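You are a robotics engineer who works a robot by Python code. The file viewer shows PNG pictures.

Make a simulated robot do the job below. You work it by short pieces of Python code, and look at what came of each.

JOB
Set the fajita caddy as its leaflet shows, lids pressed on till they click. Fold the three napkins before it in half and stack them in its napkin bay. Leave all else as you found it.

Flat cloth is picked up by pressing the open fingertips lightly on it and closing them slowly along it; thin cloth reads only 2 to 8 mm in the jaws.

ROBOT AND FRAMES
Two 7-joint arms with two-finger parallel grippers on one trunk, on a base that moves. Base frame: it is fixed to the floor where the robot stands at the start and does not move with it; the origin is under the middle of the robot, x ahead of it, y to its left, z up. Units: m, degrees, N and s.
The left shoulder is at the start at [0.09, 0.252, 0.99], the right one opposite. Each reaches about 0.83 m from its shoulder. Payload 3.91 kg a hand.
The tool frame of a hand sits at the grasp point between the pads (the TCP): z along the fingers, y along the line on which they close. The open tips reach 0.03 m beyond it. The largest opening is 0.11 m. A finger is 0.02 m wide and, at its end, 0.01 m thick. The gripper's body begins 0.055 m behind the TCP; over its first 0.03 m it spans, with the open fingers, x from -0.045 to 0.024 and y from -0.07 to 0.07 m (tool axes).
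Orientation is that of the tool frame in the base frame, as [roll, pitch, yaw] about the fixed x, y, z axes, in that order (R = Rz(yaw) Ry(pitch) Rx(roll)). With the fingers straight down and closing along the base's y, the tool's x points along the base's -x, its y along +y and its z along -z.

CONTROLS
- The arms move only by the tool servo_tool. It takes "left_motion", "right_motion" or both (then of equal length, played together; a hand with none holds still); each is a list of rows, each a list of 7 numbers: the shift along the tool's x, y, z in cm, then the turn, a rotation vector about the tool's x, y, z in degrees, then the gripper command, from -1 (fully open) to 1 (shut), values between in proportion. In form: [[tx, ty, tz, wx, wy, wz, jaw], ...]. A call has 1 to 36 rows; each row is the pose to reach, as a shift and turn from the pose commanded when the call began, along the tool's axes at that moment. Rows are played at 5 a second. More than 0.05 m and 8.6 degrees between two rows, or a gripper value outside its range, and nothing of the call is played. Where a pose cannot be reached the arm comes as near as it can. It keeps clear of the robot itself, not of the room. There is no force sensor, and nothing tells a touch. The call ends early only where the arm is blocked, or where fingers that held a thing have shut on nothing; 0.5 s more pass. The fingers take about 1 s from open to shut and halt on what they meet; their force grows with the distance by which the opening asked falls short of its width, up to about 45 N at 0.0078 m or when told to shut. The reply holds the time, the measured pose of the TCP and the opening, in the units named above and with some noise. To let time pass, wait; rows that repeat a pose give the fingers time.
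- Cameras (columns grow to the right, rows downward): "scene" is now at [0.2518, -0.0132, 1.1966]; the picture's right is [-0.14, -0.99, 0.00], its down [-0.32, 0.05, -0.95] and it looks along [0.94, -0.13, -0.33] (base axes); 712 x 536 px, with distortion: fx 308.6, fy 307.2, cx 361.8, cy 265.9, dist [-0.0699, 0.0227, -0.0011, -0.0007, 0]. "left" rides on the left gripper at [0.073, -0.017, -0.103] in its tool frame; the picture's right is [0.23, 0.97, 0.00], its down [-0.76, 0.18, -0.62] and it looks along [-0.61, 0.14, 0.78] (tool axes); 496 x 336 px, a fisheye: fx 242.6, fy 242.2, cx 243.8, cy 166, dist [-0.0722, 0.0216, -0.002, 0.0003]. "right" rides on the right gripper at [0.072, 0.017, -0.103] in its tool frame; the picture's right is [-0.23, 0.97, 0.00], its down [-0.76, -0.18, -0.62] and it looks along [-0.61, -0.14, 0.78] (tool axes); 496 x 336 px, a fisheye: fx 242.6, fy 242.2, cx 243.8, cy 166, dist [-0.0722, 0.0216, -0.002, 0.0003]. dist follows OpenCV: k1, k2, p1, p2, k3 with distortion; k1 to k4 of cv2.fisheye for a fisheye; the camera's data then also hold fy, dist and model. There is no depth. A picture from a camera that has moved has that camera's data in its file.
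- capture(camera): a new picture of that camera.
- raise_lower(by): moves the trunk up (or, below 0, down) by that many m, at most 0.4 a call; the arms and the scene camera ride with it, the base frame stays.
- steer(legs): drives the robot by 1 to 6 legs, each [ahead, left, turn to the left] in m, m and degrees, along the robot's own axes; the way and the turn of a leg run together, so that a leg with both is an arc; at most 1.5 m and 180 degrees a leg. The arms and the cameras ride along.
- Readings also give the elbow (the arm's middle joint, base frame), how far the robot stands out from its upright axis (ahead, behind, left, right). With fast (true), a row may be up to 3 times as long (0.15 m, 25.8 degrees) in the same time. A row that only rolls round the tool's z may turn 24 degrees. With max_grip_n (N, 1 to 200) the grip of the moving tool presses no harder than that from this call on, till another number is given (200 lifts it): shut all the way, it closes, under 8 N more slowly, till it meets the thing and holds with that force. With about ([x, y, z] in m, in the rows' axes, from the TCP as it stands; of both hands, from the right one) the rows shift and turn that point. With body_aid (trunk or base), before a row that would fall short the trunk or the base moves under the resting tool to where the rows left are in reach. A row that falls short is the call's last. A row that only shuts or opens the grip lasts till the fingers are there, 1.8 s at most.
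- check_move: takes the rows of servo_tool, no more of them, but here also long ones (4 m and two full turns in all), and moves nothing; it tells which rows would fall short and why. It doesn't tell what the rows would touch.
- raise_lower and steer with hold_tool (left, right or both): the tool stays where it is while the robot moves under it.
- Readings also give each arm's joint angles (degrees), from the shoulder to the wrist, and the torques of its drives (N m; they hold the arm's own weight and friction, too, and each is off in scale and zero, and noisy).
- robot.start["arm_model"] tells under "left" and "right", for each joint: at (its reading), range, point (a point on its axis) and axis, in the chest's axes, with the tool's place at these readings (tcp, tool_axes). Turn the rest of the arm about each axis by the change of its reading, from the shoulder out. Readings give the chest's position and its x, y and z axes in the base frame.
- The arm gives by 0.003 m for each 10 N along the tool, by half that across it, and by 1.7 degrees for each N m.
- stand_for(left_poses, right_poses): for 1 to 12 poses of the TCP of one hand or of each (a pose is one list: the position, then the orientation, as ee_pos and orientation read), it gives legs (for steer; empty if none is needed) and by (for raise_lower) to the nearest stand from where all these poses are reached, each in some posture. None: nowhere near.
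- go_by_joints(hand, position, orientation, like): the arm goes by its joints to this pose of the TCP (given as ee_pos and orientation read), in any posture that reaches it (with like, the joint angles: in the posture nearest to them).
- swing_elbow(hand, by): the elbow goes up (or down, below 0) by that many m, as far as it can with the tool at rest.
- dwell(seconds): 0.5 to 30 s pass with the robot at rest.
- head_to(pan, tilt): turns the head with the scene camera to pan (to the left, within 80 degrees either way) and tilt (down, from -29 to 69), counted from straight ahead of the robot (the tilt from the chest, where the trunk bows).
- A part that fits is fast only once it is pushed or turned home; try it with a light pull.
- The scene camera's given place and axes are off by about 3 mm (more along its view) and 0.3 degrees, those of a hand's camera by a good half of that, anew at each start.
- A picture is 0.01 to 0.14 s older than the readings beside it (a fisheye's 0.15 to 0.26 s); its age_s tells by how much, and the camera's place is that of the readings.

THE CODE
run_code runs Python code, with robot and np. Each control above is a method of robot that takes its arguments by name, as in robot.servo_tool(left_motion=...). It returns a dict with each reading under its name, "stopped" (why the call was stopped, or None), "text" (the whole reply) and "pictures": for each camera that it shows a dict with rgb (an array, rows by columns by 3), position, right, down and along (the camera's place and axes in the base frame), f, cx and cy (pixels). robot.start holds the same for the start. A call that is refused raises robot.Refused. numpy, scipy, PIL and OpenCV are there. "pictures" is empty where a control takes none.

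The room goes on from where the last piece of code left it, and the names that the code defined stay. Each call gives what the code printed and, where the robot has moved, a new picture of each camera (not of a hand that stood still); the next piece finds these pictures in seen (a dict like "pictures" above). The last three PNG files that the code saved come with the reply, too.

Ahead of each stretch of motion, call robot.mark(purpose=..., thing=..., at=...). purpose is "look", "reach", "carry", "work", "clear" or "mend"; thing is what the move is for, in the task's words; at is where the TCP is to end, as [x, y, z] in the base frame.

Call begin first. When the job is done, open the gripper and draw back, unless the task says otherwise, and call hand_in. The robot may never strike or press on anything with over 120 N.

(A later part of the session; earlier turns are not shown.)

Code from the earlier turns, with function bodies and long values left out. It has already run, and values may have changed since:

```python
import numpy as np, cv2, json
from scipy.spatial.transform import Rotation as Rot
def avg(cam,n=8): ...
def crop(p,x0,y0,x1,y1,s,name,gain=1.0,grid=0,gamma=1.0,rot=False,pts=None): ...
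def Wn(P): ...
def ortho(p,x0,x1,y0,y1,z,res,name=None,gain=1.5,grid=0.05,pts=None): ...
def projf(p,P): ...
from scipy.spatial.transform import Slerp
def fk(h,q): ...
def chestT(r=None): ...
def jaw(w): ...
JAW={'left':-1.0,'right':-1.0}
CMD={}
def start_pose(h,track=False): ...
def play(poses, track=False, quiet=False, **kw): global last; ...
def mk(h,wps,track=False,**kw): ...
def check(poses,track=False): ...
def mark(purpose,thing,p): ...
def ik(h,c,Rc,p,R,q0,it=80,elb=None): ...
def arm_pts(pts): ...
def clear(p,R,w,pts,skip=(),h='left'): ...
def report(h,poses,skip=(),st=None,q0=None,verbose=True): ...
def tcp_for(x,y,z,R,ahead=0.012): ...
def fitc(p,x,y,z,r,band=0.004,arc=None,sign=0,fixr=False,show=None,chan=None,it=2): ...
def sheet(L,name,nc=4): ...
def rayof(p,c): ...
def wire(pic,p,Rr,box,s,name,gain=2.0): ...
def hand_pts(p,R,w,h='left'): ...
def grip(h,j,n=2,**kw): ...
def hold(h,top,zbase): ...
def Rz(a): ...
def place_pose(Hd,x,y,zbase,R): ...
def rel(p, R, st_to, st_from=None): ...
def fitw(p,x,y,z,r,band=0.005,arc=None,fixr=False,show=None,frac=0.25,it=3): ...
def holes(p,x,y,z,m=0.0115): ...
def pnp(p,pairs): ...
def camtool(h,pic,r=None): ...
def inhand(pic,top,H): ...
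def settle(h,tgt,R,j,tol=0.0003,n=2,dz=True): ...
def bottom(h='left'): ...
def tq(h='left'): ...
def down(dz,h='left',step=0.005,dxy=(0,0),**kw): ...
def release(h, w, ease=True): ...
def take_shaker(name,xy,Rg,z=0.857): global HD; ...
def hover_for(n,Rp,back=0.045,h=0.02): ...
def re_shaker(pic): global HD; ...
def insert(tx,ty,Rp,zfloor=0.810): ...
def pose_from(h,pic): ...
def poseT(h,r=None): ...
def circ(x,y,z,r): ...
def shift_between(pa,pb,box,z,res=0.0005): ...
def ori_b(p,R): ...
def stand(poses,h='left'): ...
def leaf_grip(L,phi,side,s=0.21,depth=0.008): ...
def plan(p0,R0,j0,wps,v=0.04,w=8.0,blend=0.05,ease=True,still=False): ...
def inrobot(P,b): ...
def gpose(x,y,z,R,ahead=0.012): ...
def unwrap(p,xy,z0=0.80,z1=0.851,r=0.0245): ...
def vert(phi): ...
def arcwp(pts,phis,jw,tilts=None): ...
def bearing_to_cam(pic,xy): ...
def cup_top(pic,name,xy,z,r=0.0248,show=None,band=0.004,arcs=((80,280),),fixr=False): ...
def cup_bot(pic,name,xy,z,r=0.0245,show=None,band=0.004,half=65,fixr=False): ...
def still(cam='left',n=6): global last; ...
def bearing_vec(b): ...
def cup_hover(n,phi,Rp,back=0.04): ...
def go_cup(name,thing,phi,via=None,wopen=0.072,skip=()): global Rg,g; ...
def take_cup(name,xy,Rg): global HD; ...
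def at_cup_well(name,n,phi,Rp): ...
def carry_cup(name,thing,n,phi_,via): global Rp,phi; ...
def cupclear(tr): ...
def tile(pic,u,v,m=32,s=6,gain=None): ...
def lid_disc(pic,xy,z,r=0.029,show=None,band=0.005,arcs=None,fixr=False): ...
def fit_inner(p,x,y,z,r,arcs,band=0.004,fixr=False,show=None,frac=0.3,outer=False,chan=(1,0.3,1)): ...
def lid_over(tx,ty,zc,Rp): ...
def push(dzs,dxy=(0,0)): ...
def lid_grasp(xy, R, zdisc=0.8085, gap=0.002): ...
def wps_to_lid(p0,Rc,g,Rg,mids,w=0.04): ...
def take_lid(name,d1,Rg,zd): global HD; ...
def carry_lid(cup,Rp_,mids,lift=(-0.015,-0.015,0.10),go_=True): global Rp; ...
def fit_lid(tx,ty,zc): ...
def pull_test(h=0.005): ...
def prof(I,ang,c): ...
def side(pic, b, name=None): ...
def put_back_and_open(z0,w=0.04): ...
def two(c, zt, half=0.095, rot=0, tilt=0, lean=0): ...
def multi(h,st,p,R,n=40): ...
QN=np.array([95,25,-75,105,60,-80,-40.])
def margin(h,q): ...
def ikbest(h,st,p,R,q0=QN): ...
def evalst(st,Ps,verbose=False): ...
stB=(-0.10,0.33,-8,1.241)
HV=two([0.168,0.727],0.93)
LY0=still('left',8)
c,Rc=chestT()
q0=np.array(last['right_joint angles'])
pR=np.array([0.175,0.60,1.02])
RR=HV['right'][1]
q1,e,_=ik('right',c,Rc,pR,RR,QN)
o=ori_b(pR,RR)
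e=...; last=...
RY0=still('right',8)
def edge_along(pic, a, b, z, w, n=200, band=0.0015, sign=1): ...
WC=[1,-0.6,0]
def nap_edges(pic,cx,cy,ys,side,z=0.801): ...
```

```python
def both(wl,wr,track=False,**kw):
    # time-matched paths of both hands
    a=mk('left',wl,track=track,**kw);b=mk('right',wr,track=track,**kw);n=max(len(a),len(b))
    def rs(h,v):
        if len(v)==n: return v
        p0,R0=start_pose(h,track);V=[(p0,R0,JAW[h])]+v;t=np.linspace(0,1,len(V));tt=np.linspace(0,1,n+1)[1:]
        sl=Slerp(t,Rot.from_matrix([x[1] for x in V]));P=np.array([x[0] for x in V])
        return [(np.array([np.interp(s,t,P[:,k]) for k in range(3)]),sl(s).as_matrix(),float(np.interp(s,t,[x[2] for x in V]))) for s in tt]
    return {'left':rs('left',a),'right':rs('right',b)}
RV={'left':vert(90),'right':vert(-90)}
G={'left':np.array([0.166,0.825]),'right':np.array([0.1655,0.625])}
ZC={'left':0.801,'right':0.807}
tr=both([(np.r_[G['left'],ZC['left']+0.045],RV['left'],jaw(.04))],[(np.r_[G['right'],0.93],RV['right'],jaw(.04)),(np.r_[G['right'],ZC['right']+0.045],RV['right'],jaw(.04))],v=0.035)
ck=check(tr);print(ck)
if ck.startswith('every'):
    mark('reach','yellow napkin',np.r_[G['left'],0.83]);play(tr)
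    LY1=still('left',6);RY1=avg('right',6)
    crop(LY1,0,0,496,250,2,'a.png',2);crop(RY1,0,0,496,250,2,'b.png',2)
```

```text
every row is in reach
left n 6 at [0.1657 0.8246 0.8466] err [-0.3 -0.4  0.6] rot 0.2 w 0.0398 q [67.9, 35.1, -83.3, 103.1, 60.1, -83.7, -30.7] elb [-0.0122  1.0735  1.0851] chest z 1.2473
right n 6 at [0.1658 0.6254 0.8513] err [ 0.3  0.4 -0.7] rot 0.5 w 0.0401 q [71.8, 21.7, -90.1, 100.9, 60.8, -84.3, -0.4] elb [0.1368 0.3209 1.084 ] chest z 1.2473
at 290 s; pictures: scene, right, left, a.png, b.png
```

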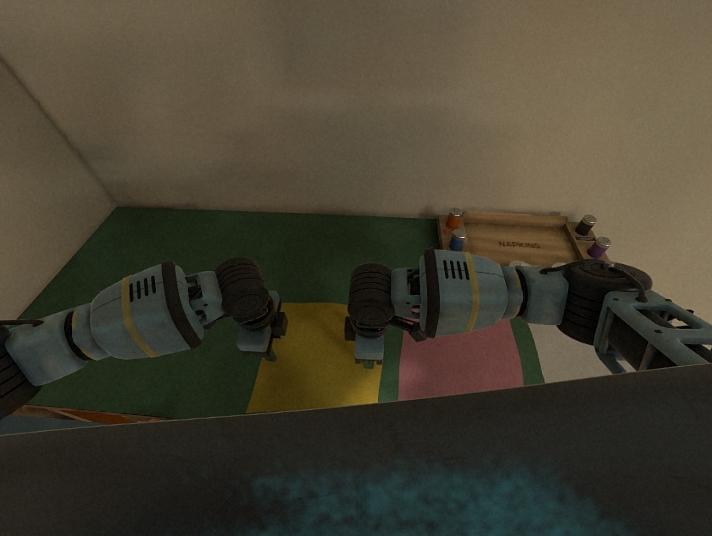

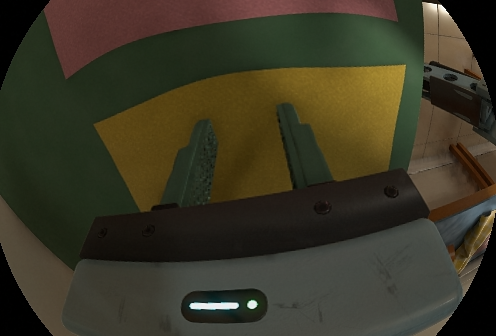

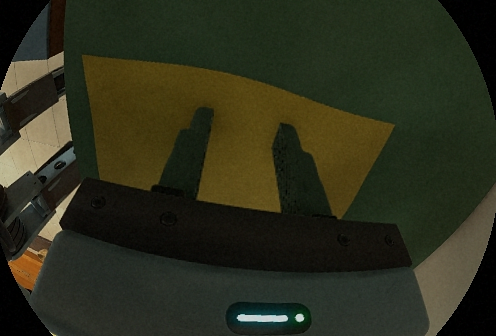

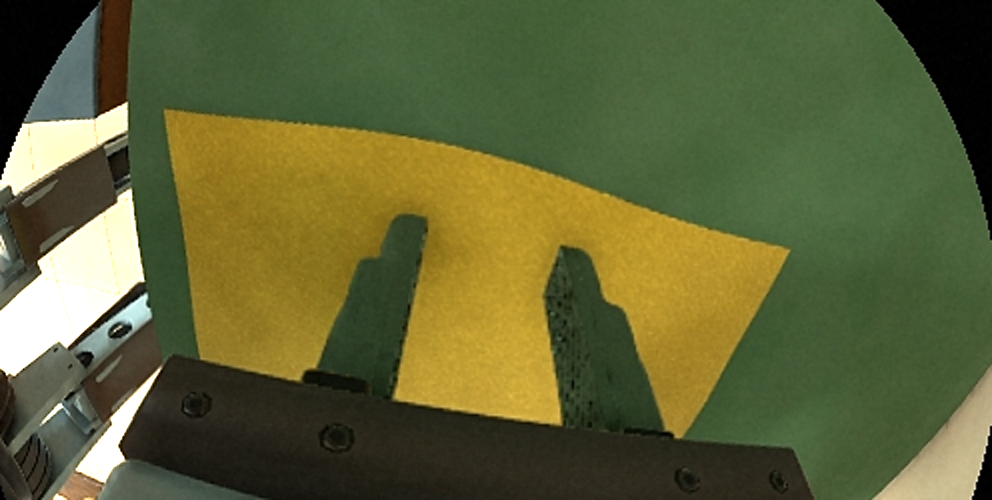

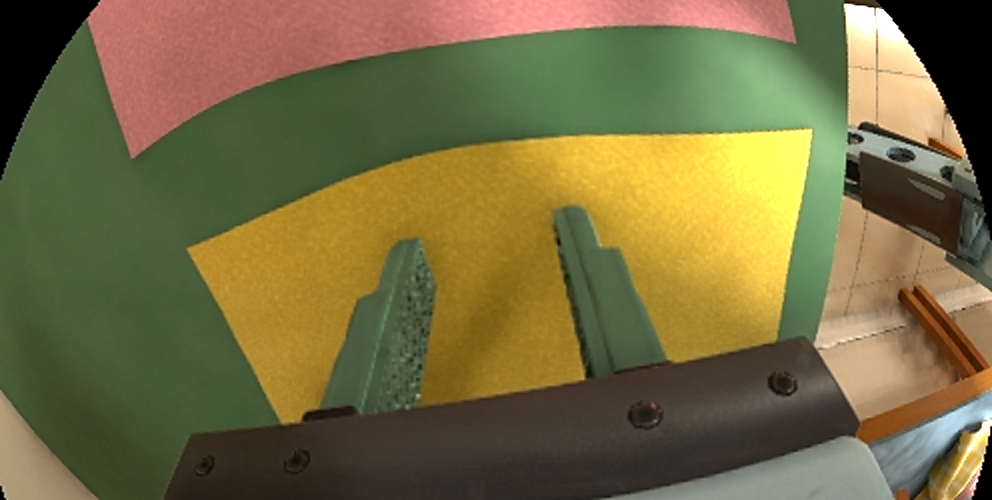

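```python
for z in (0.799,0.803,0.807):
    print('z',z)
    for nm,pic,ys,s in (('L0',LY0,[0.835],1),('L1',LY1,[0.835],1),('R0',RY0,[0.62],-1),('R1',RY1,[0.62],-1)):
        y=ys[0];f,c1=edge_along(pic,(0.166+0.10,y),(0.166+0.14,y),z,WC);n,c2=edge_along(pic,(0.166-0.104,y),(0.166-0.14,y),z,WC);e,_=edge_along(pic,(0.166,0.725+s*0.112),(0.166,0.725+s*0.145),z,WC)
        print(nm,'far %.4f near %.4f mid %.4f len %.4f side %.4f'%(f[0],n[0],(f[0]+n[0])/2,f[0]-n[0],e[1]))
```

```text
z 0.799
L0 far 0.2880 near 0.0409 mid 0.1645 len 0.2471 side 0.8523
L1 far 0.2868 near 0.0406 mid 0.1637 len 0.2462 side 0.8517
R0 far 0.2880 near 0.0354 mid 0.1617 len 0.2526 side 0.5948
R1 far 0.2904 near 0.0348 mid 0.1626 len 0.2556 side 0.5955
z 0.803
L0 far 0.2860 near 0.0427 mid 0.1644 len 0.2433 side 0.8530
L1 far 0.2832 near 0.0436 mid 0.1634 len 0.2396 side 0.8530
R0 far 0.2864 near 0.0370 mid 0.1617 len 0.2494 side 0.5940
R1 far 0.2868 near 0.0379 mid 0.1623 len 0.2489 side 0.5944
z 0.807
L0 far 0.2840 near 0.0445 mid 0.1643 len 0.2395 side 0.8537
L1 far 0.2796 near 0.0467 mid 0.1632 len 0.2329 side 0.8542
R0 far 0.2846 near 0.0386 mid 0.1616 len 0.2460 side 0.5932
R1 far 0.2832 near 0.0413 mid 0.1623 len 0.2419 side 0.5932
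at 290 s; pictures: none, as the robot has not moved
```

```python
ZC={'left':0.798,'right':0.8025}
G={'left':np.array([0.1655,0.825]),'right':np.array([0.1655,0.623])}
def give():
    for h in ('left','right'):
        p,Rr=poseT(h);print(h,'tip z %.4f'%(p+0.03*Rr[:,2])[2],'give',np.round((p-CMD[h][0])*1000,1),'rot',np.round(Rot.from_matrix(Rr@CMD[h][1].T).as_rotvec(degrees=True),1),'w',last[h+'_gripper_width'],'tq',tq(h)[:4])
t0={h:tq(h) for h in G};print(t0)
mark('reach','yellow napkin',np.r_[G['left'],0.828])
play({h:[(np.r_[G[h],ZC[h]+0.03+d],RV[h],jaw(.04)) for d in (0.008,0.002,-0.002,-0.002)] for h in G},track=True,quiet=True);give()
```

```text
{'left': array([14.74,  1.22,  6.8 ,  3.29,  0.06, -0.2 , -0.08]), 'right': array([14.57, -0.66,  7.71,  3.55, -0.03, -0.12,  0.03])}
left tip z 0.7966 give [-1.  -0.   0.6] rot [ 0.1 -0.1 -0.2] w 0.0398 tq [14.12  0.29  5.79  2.92]
right tip z 0.8038 give [0.5 0.9 3.3] rot [ 0.2  0.2 -0.4] w 0.0401 tq [10.71 -1.7   5.25  1.88]
at 291 s; pictures: scene, right, left
```

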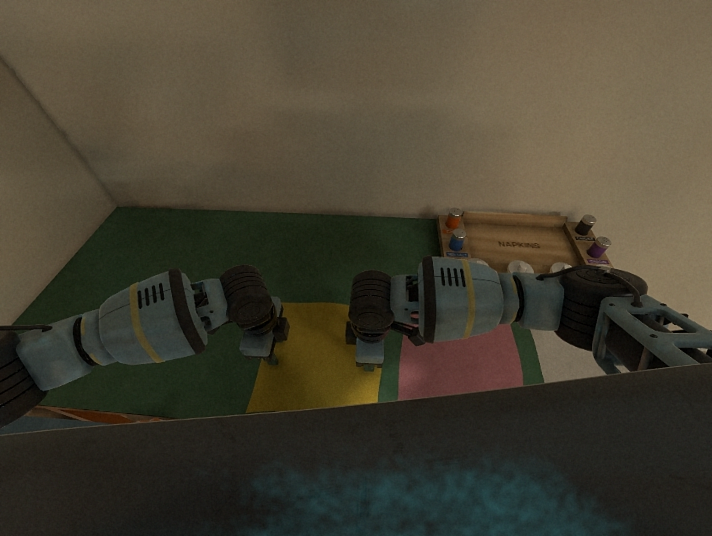

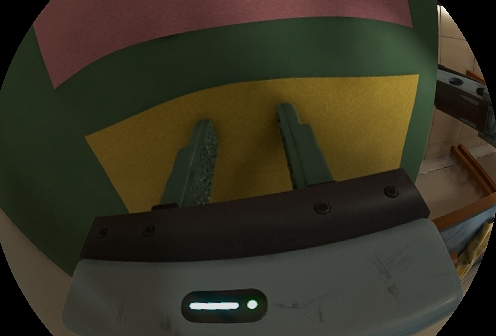

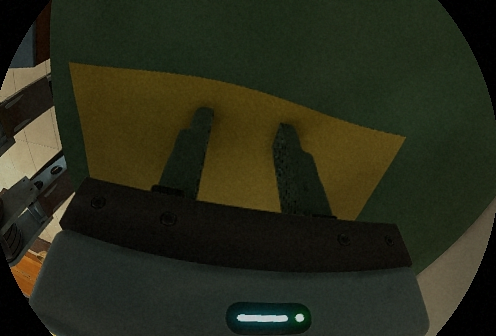

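```python
ZP={'left':0.7935,'right':0.8013}
play({h:[(np.r_[G[h],ZP[h]+0.03],RV[h],jaw(.04))]*2 for h in G},track=True,quiet=True);give()
```

```text
left tip z 0.7963 give [-0.7 -0.2  2.8] rot [ 0.2  0.2 -0.2] w 0.0398 tq [12.27 -0.42  4.92  2.69]
right tip z 0.8038 give [0.4 0.9 2.5] rot [ 0.1  0.1 -0.2] w 0.0401 tq [11.01 -1.78  5.78  2.72]
at 292 s; pictures: scene
```

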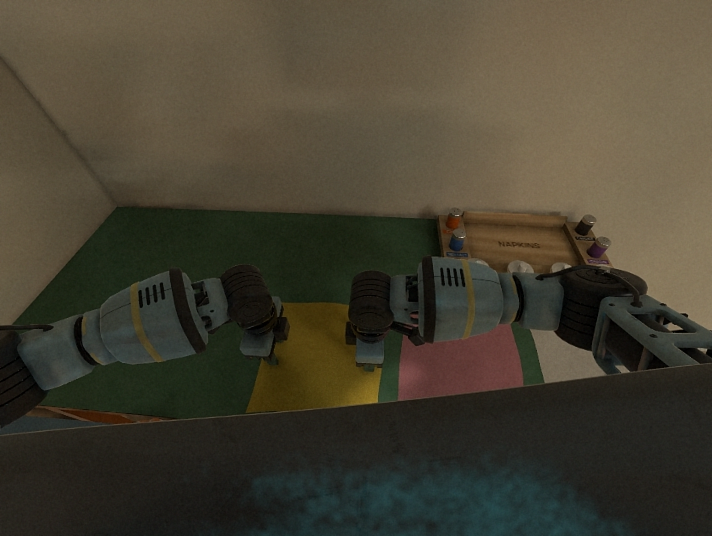

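```python
mark('work','yellow napkin',np.r_[G['left'],0.828])
play({h:[(np.r_[G[h],ZP[h]+0.03],RV[h],jaw(w)) for w in (0.035,0.030,0.025,0.020,0.015,0.010,0.005,0.0,0.0)] for h in G},track=True,quiet=True,max_grip_n=45);give()
LY2=avg('left',6);RY2=avg('right',6)
crop(LY2,40,20,456,230,2.5,'a.png',2);crop(RY2,40,20,456,230,2.5,'b.png',2)
```

```text
left tip z 0.7964 give [-0.9 -1.1  2.9] rot [-0.3  0.2  0. ] w 0.0014 tq [13.08  1.75  5.37  2.08]
right tip z 0.8039 give [-0.4  1.5  2.6] rot [ 0.3 -0.1  0. ] w 0.0017 tq [12.1   0.38  5.6   2.36]
at 295 s; pictures: scene, right, left, a.png, b.png
```

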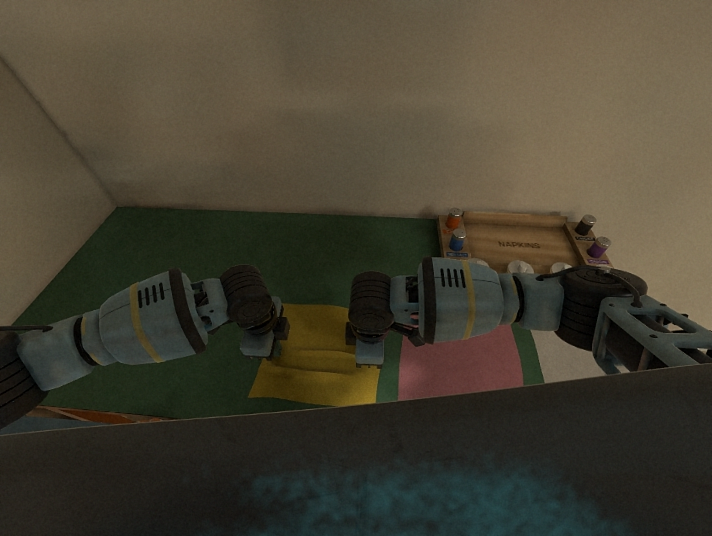

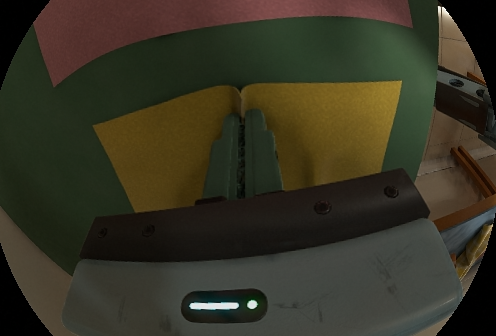

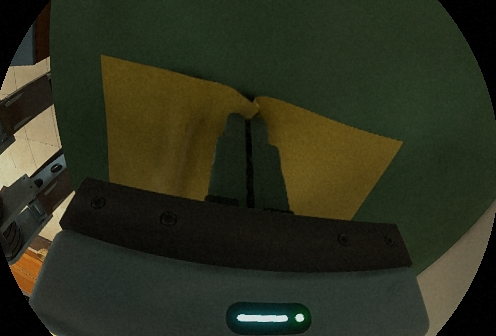

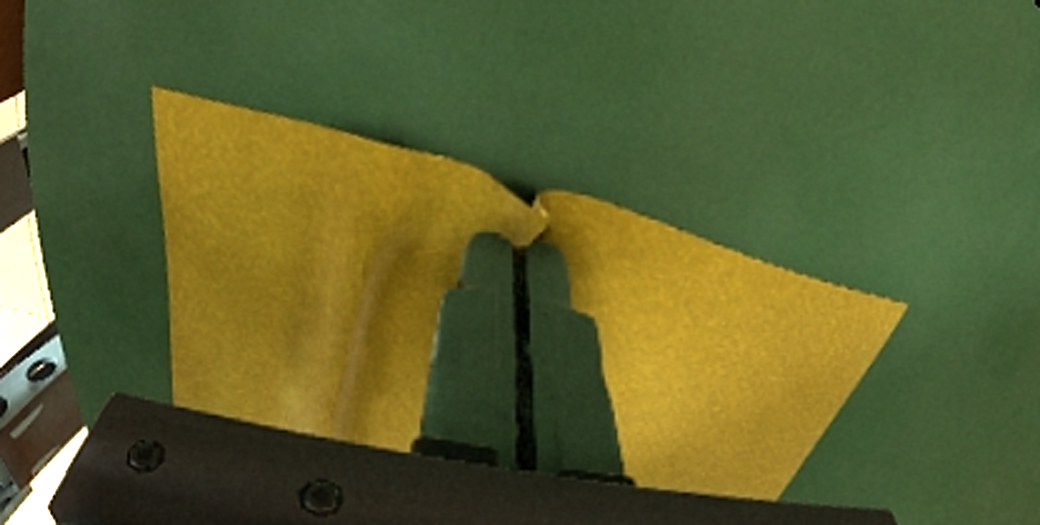

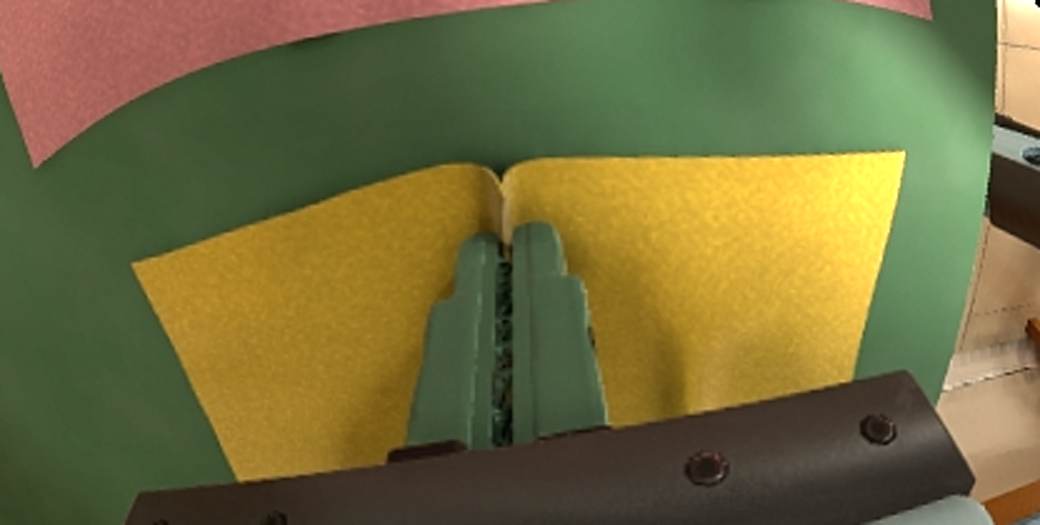

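```python
def edges2(pic,y,z,cx=0.166,w=WC):
    f,c1=edge_along(pic,(cx+0.07,y),(cx+0.14,y),z,w);n,c2=edge_along(pic,(cx-0.07,y),(cx-0.14,y),z,w)
    return 'Y %.3f far %.4f near %.4f mid %.4f len %.4f'%(y,f[0],n[0],(f[0]+n[0])/2,f[0]-n[0])
for y in (0.84,0.825,0.81): print(edges2(LY1,y,0.798),'|',edges2(LY2,y,0.798))
for y in (0.615,0.625,0.64): print(edges2(RY1,y,0.803),'|',edges2(RY2,y,0.803))
SY2=avg('scene',8);crop(SY2,220,280,420,420,5,'a.png',2.5)
```

```text
Y 0.840 far 0.2875 near 0.0393 mid 0.1634 len 0.2482 | Y 0.840 far 0.2850 near 0.0673 mid 0.1762 len 0.2177
Y 0.825 far 0.2875 near 0.0414 mid 0.1644 len 0.2461 | Y 0.825 far 0.2843 near 0.0687 mid 0.1765 len 0.2156
Y 0.810 far 0.2878 near 0.0435 mid 0.1657 len 0.2443 | Y 0.810 far 0.2836 near 0.0691 mid 0.1763 len 0.2146
Y 0.615 far 0.2868 near 0.0372 mid 0.1620 len 0.2496 | Y 0.615 far 0.2735 near 0.0533 mid 0.1634 len 0.2202
Y 0.625 far 0.2868 near 0.0386 mid 0.1627 len 0.2482 | Y 0.625 far 0.2742 near 0.0551 mid 0.1646 len 0.2191
Y 0.640 far 0.2878 near 0.0410 mid 0.1644 len 0.2468 | Y 0.640 far 0.2763 near 0.0578 mid 0.1671 len 0.2184
at 295 s; pictures: a.png
```

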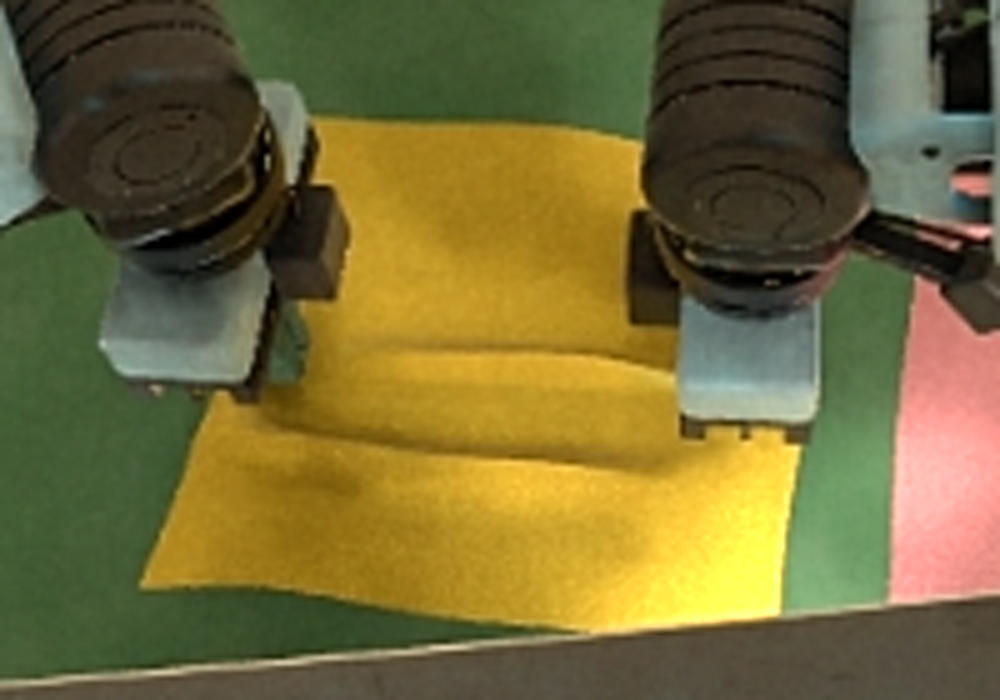

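```python
LY2=avg('left',16);RY2=avg('right',16)
crop(LY2,160,60,320,200,6,'a.png',2.3,10);crop(RY2,160,60,320,200,6,'b.png',2.3,10)
ortho(SY2,0.0,0.35,0.55,0.9,0.811,0.0004,'c.png',2.5,grid=0.05)
```

```text
at 295 s; pictures: a.png, b.png, c.png
```

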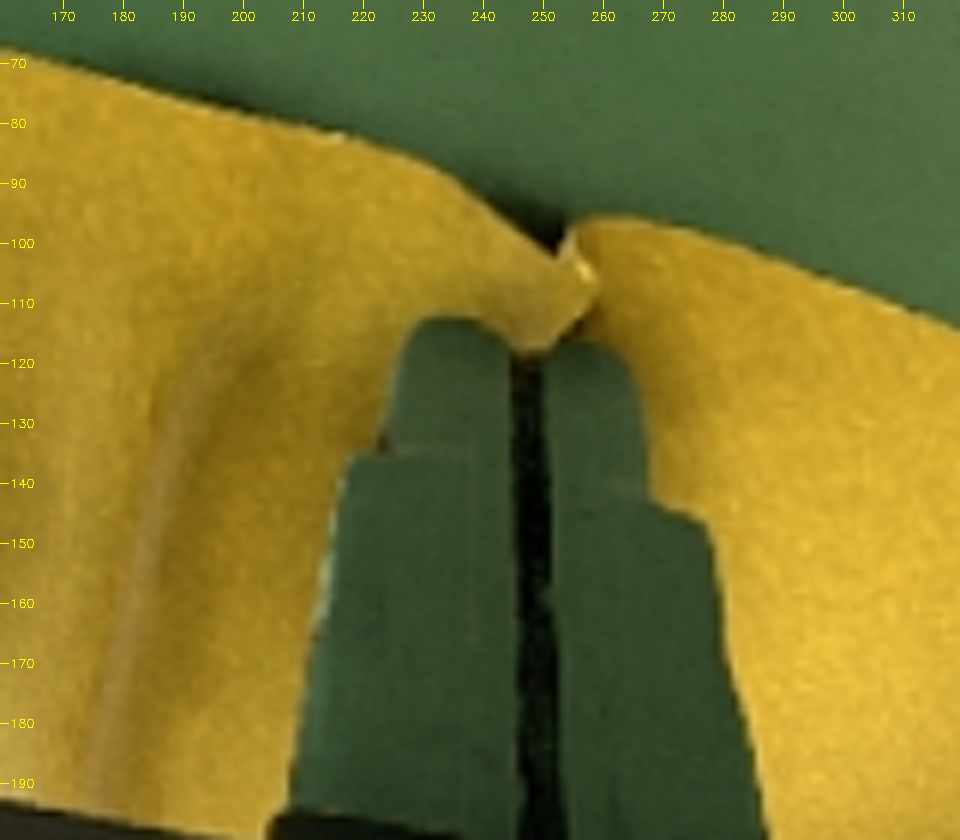

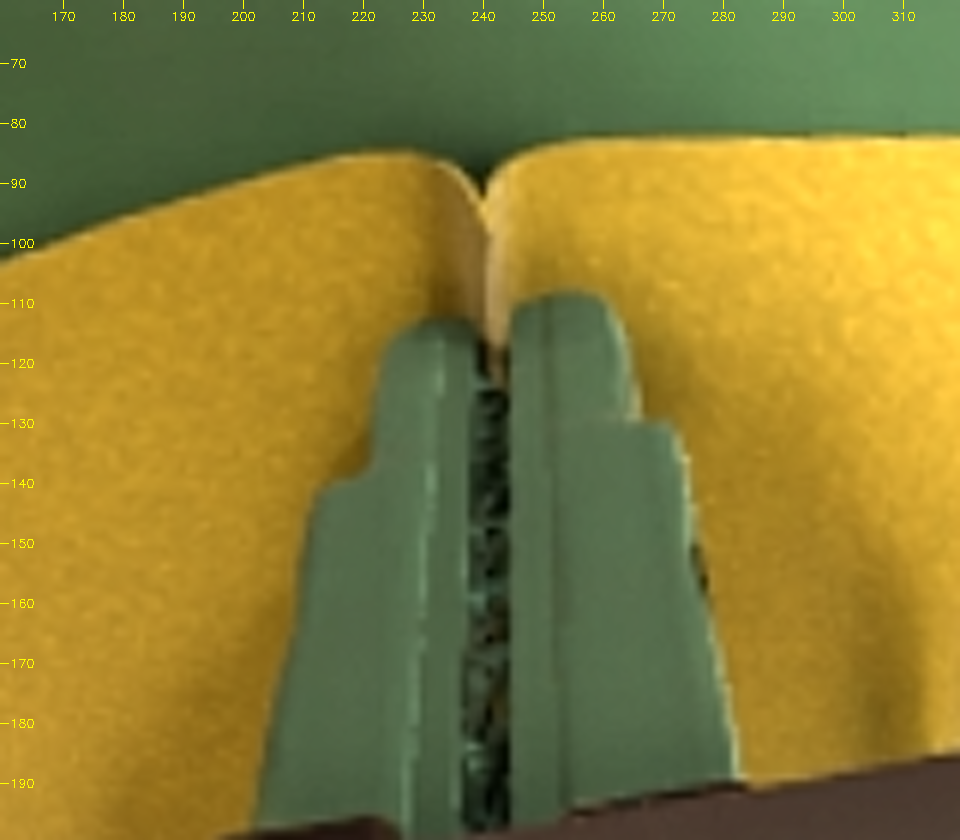

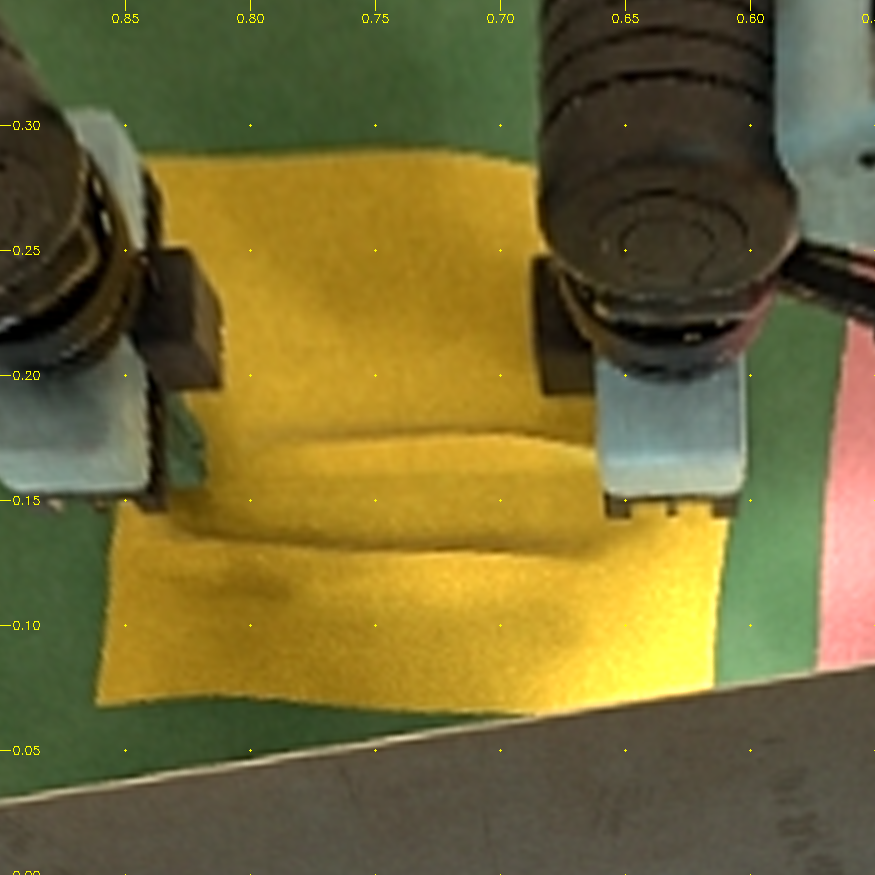

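```python
mark('mend','yellow napkin',[0.176,0.825,0.8265])
h='left'
play({h:[(np.array([0.1655,0.825,0.8285]),RV[h],1.0),(np.array([0.1655,0.825,0.8297]),RV[h],1.0),(np.array([0.170,0.825,0.8297]),RV[h],jaw(.014)),(np.array([0.176,0.825,0.8297]),RV[h],jaw(.03)),(np.array([0.176,0.825,0.8297]),RV[h],jaw(.03))]},track=True,quiet=True)
LY3=still('left',8);give()
for y in (0.84,0.825,0.81): print(edges2(LY3,y,0.798))
crop(LY3,40,20,456,230,2.5,'a.png',2);crop(LY3,160,60,320,200,6,'b.png',2.3,10)
```

```text
left tip z 0.8003 give [-0.5  0.4  0.6] rot [-0.3  0.1  0. ] w 0.0298 tq [14.17  1.14  6.76  3.52]
right tip z 0.8039 give [-0.3  1.5  2.6] rot [ 0.2 -0.  -0. ] w 0.0017 tq [12.31 -0.07  5.75  2.16]
Y 0.840 far 0.2843 near 0.0701 mid 0.1772 len 0.2142
Y 0.825 far 0.2836 near 0.0712 mid 0.1774 len 0.2125
Y 0.810 far 0.2833 near 0.0712 mid 0.1772 len 0.2121
at 297 s; pictures: scene, left, a.png, b.png
```

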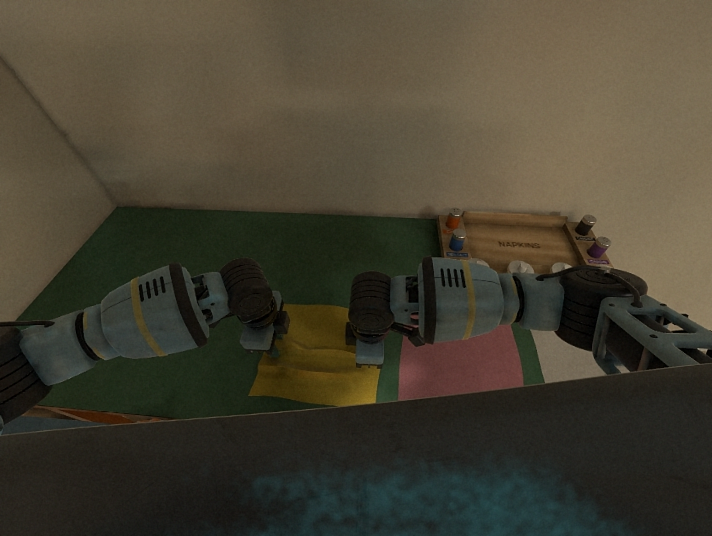

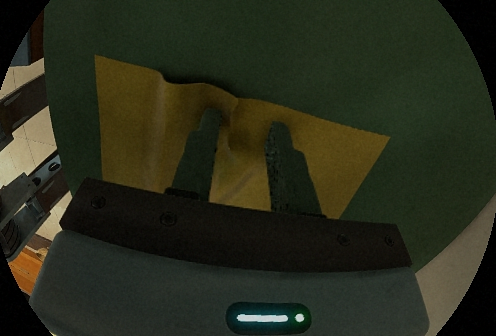

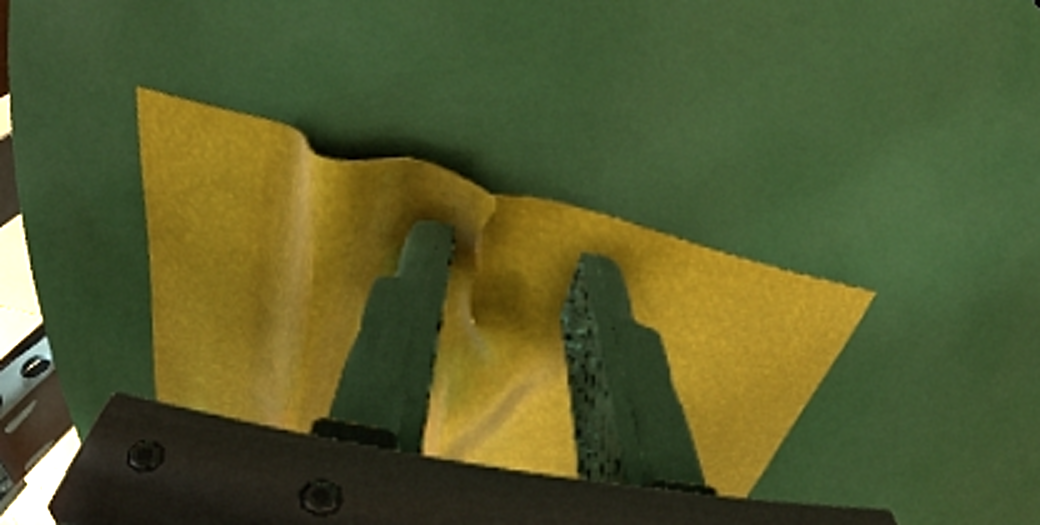

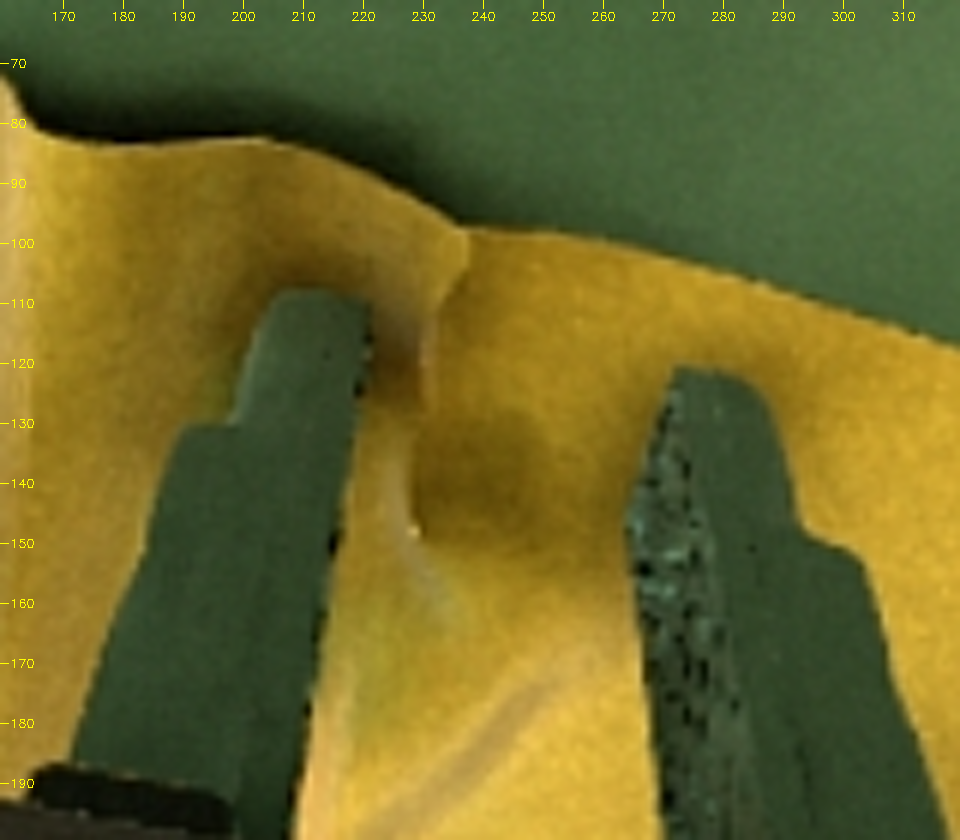

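```python
Rt=Rot.from_euler('y',0.6,degrees=True).as_matrix()@RV['left'];xc=0.1735
mark('mend','yellow napkin',[xc,0.825,0.8265])
play({'left':[(np.array([xc,0.825,0.8297]),Rt,jaw(.04)),(np.array([xc,0.825,0.8255]),Rt,jaw(.04)),(np.array([xc,0.825,0.823]),Rt,jaw(.04)),(np.array([xc,0.825,0.823]),Rt,jaw(.04))]},track=True,quiet=True);give()
A_=avg('left',6)
for y in (0.84,0.825): print(edges2(A_,y,0.798))
play({'left':[(np.array([xc,0.825,0.823]),Rt,jaw(w)) for w in (0.036,0.032,0.028,0.024,0.020)]},track=True,quiet=True)
B_=still('left',6)
for y in (0.84,0.825): print(edges2(B_,y,0.798))
crop(A_,40,20,456,230,2.5,'a.png',2);crop(B_,40,20,456,230,2.5,'b.png',2);give()
```

```text
left tip z 0.7963 give [-0.2  0.1  3.3] rot [-0.2 -0.1  0. ] w 0.0397 tq [12.26  0.21  5.1   2.4 ]
right tip z 0.8038 give [-0.4  1.4  2.5] rot [ 0.2 -0.1 -0. ] w 0.0017 tq [12.   -0.44  5.63  2.11]
Y 0.840 far 0.2843 near 0.0704 mid 0.1774 len 0.2139
Y 0.825 far 0.2840 near 0.0715 mid 0.1777 len 0.2125
Y 0.840 far 0.2777 near 0.0701 mid 0.1739 len 0.2076
Y 0.825 far 0.2780 near 0.0712 mid 0.1746 len 0.2069
left tip z 0.7963 give [ 0.7 -0.7  3.3] rot [ 0.2 -0.2  0. ] w 0.0202 tq [12.03  0.33  5.08  3.28]
right tip z 0.8039 give [-0.5  1.5  2.6] rot [ 0.2 -0.  -0. ] w 0.0017 tq [12.14  0.02  5.61  2.44]
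at 301 s; pictures: scene, left, a.png, b.png
```

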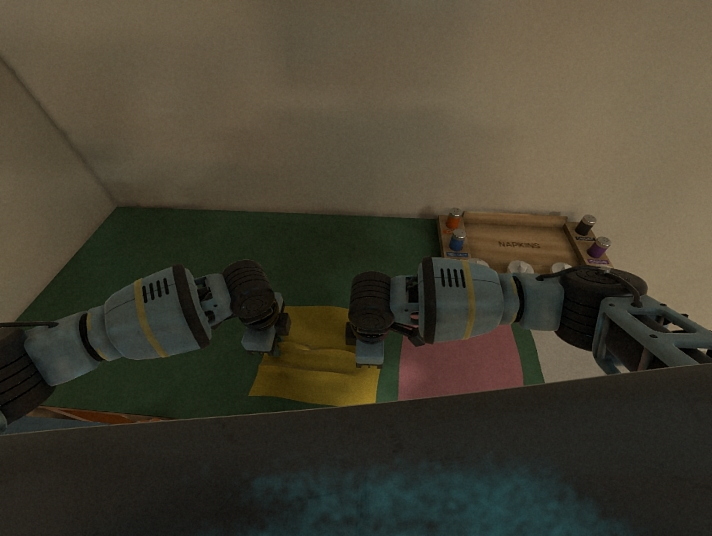

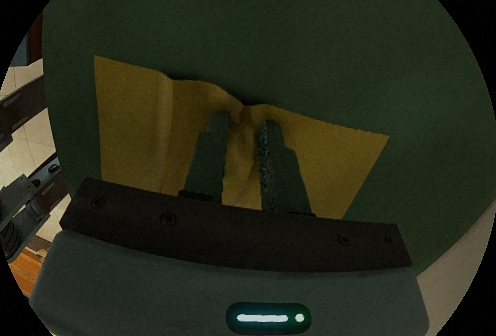

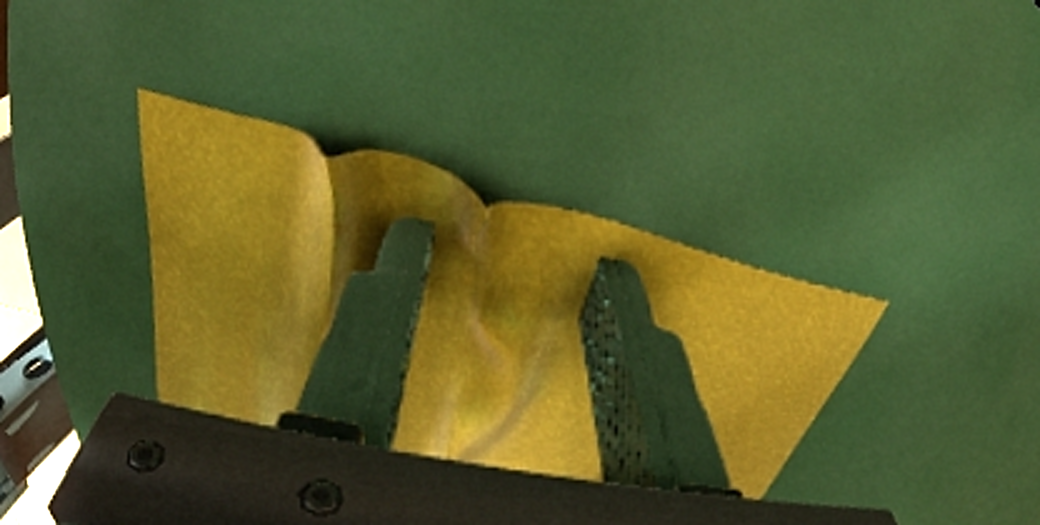

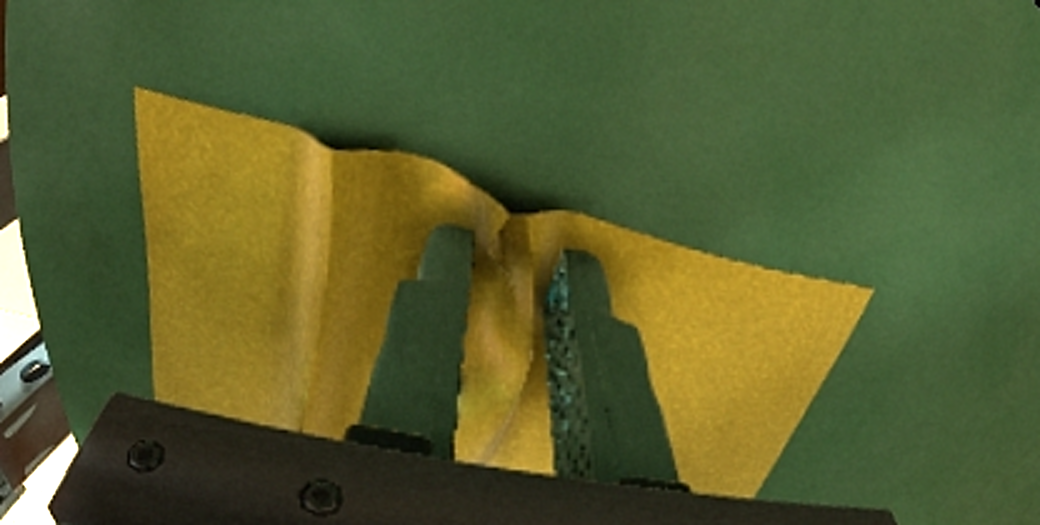

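```python
play({'left':[(np.array([xc,0.825,0.823]),Rt,jaw(w)) for w in (0.016,0.012,0.008,0.004,0.0,0.0)]},track=True,quiet=True)
B_=avg('left',8);C_=avg('right',8)
for y in (0.84,0.825,0.81): print(edges2(B_,y,0.798))
for y in (0.615,0.625,0.64): print(edges2(C_,y,0.803))
crop(B_,40,20,456,230,2.5,'b.png',2);give();crop(avg('scene',8),220,280,420,420,5,'a.png',2.5)
```

```text
Y 0.840 far 0.2686 near 0.0872 mid 0.1779 len 0.1813
Y 0.825 far 0.2693 near 0.0869 mid 0.1781 len 0.1824
Y 0.810 far 0.2703 near 0.0858 mid 0.1781 len 0.1845
Y 0.615 far 0.2735 near 0.0533 mid 0.1634 len 0.2202
Y 0.625 far 0.2738 near 0.0551 mid 0.1644 len 0.2188
Y 0.640 far 0.2745 near 0.0585 mid 0.1665 len 0.2160
left tip z 0.7964 give [ 0.5 -0.7  3.4] rot [-0.2 -0.3 -0.1] w 0.0023 tq [12.02  1.84  5.17  2.71]
right tip z 0.8039 give [-0.5  1.4  2.6] rot [ 0.3 -0.1 -0. ] w 0.0017 tq [12.18  0.09  5.59  2.35]
at 303 s; pictures: scene, left, b.png, a.png
```

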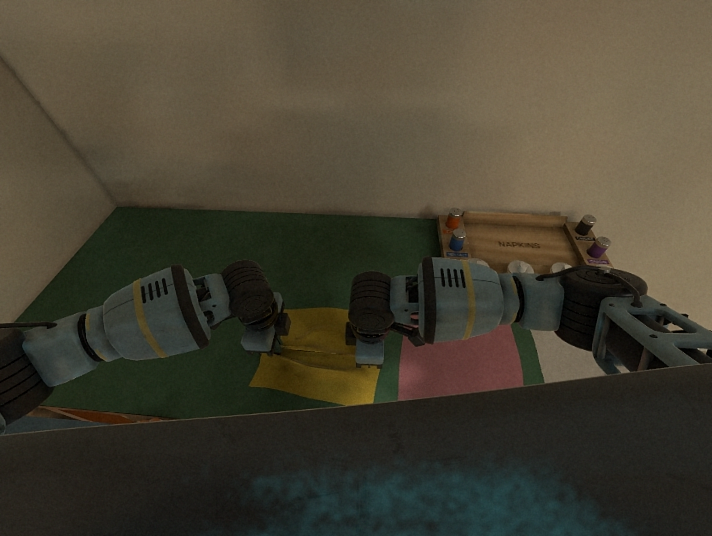

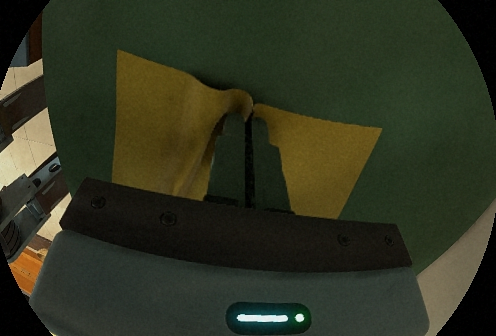

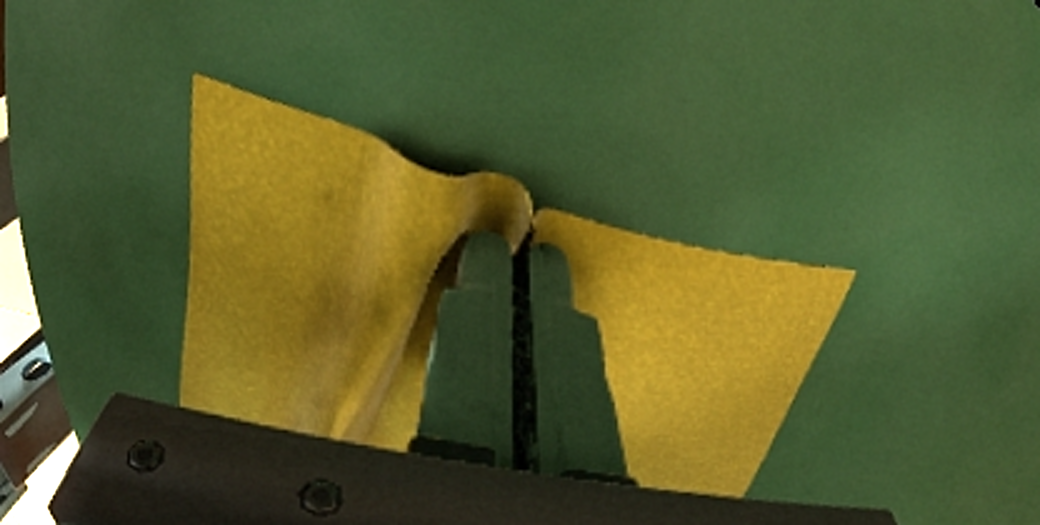

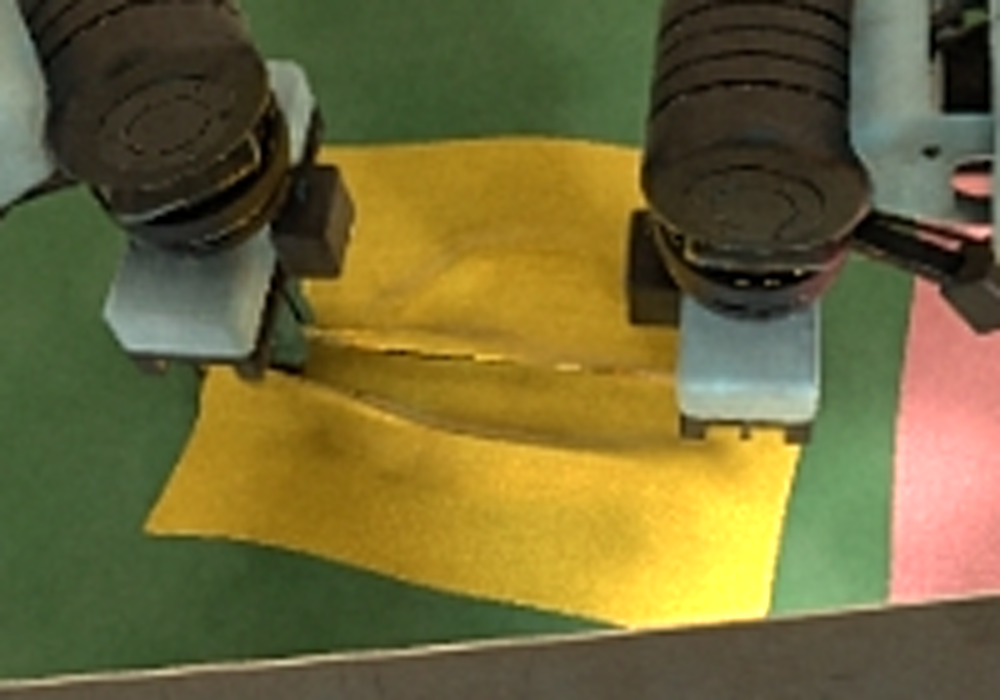

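```python
DZ={'left':0.0,'right':0.0075}
def hold(c,zt,half=0.099,tilt=0,dl=(0,0),dr=(0,0),st=None):
    P=two(c,zt,half=half,tilt=tilt);o={}
    for h,d in (('left',dl),('right',dr)):
        p=P[h][0]+[d[0],0,d[1]+DZ[h]];R=P[h][1]
        o[h]=rel(p,R,st) if st is not None else (p,R)
    return o
def path2(Ps,j=1.0,track=True,**kw):
    js=j if isinstance(j,(list,tuple)) else [j]*len(Ps)
    return both([(*P['left'],a) for P,a in zip(Ps,js)],[(*P['right'],a) for P,a in zip(Ps,js)],track=track,**kw)
cy=0.724
Pc=hold([0.47,0.229],1.02,tilt=8,dl=(0,-0.01),st=stB);print(Pc)
Ps=[hold([0.1655,cy],0.83,dl=(0.008,-0.004)),hold([0.168,cy],0.92,dl=(0.002,-0.01)),hold([0.22,cy-0.005],0.985,tilt=3,dl=(0,-0.01)),Pc]
tr=path2(Ps,v=0.022,blend=0.03)
for h in tr: report(h,tr[h])
ck=check(tr,True);print(ck,len(tr['left']))
print(np.round([np.linalg.norm((a[0]+0.03*a[1][:,2])-(b[0]+0.03*b[1][:,2])) for a,b in zip(tr['left'],tr['right'])],4))
```

```text
{'left': (array([0.3336, 0.7797, 1.0397]), array([[-0.284 ,  0.9495,  0.1334],
       [ 0.9588,  0.2813,  0.0395],
       [ 0.    ,  0.1392, -0.9903]])), 'right': (array([0.3898, 0.5899, 1.0572]), array([[ 0.284 , -0.9495,  0.1334],
       [-0.9588, -0.2813,  0.0395],
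       [ 0.    , -0.1392, -0.9903]]))}
{'leafH': (0.58, 0), 'leafA': (0.296, 0), 'wall': (0.252, 18), 'item': (0.382, 18, 'red')} ikerr 0.0001 q [ 90.  15. -73.  75.  68. -96. -27.] elb [0.083 0.979 1.184]
{'leafH': (0.639, 0), 'leafA': (0.684, 0), 'wall': (0.195, 18), 'item': (0.218, 0, 'red')} ikerr 0.0002 q [ 95.  19. -78.  70.  75. -91. -49.] elb [0.177 0.339 1.211]
every row is in reach 19
[0.201  0.1999 0.1993 0.1993 0.1996 0.2    0.2006 0.2014 0.2022 0.2029
 0.2033 0.2035 0.203  0.2018 0.2007 0.1997 0.1987 0.1991 0.1988]
at 303 s; pictures: scene
```

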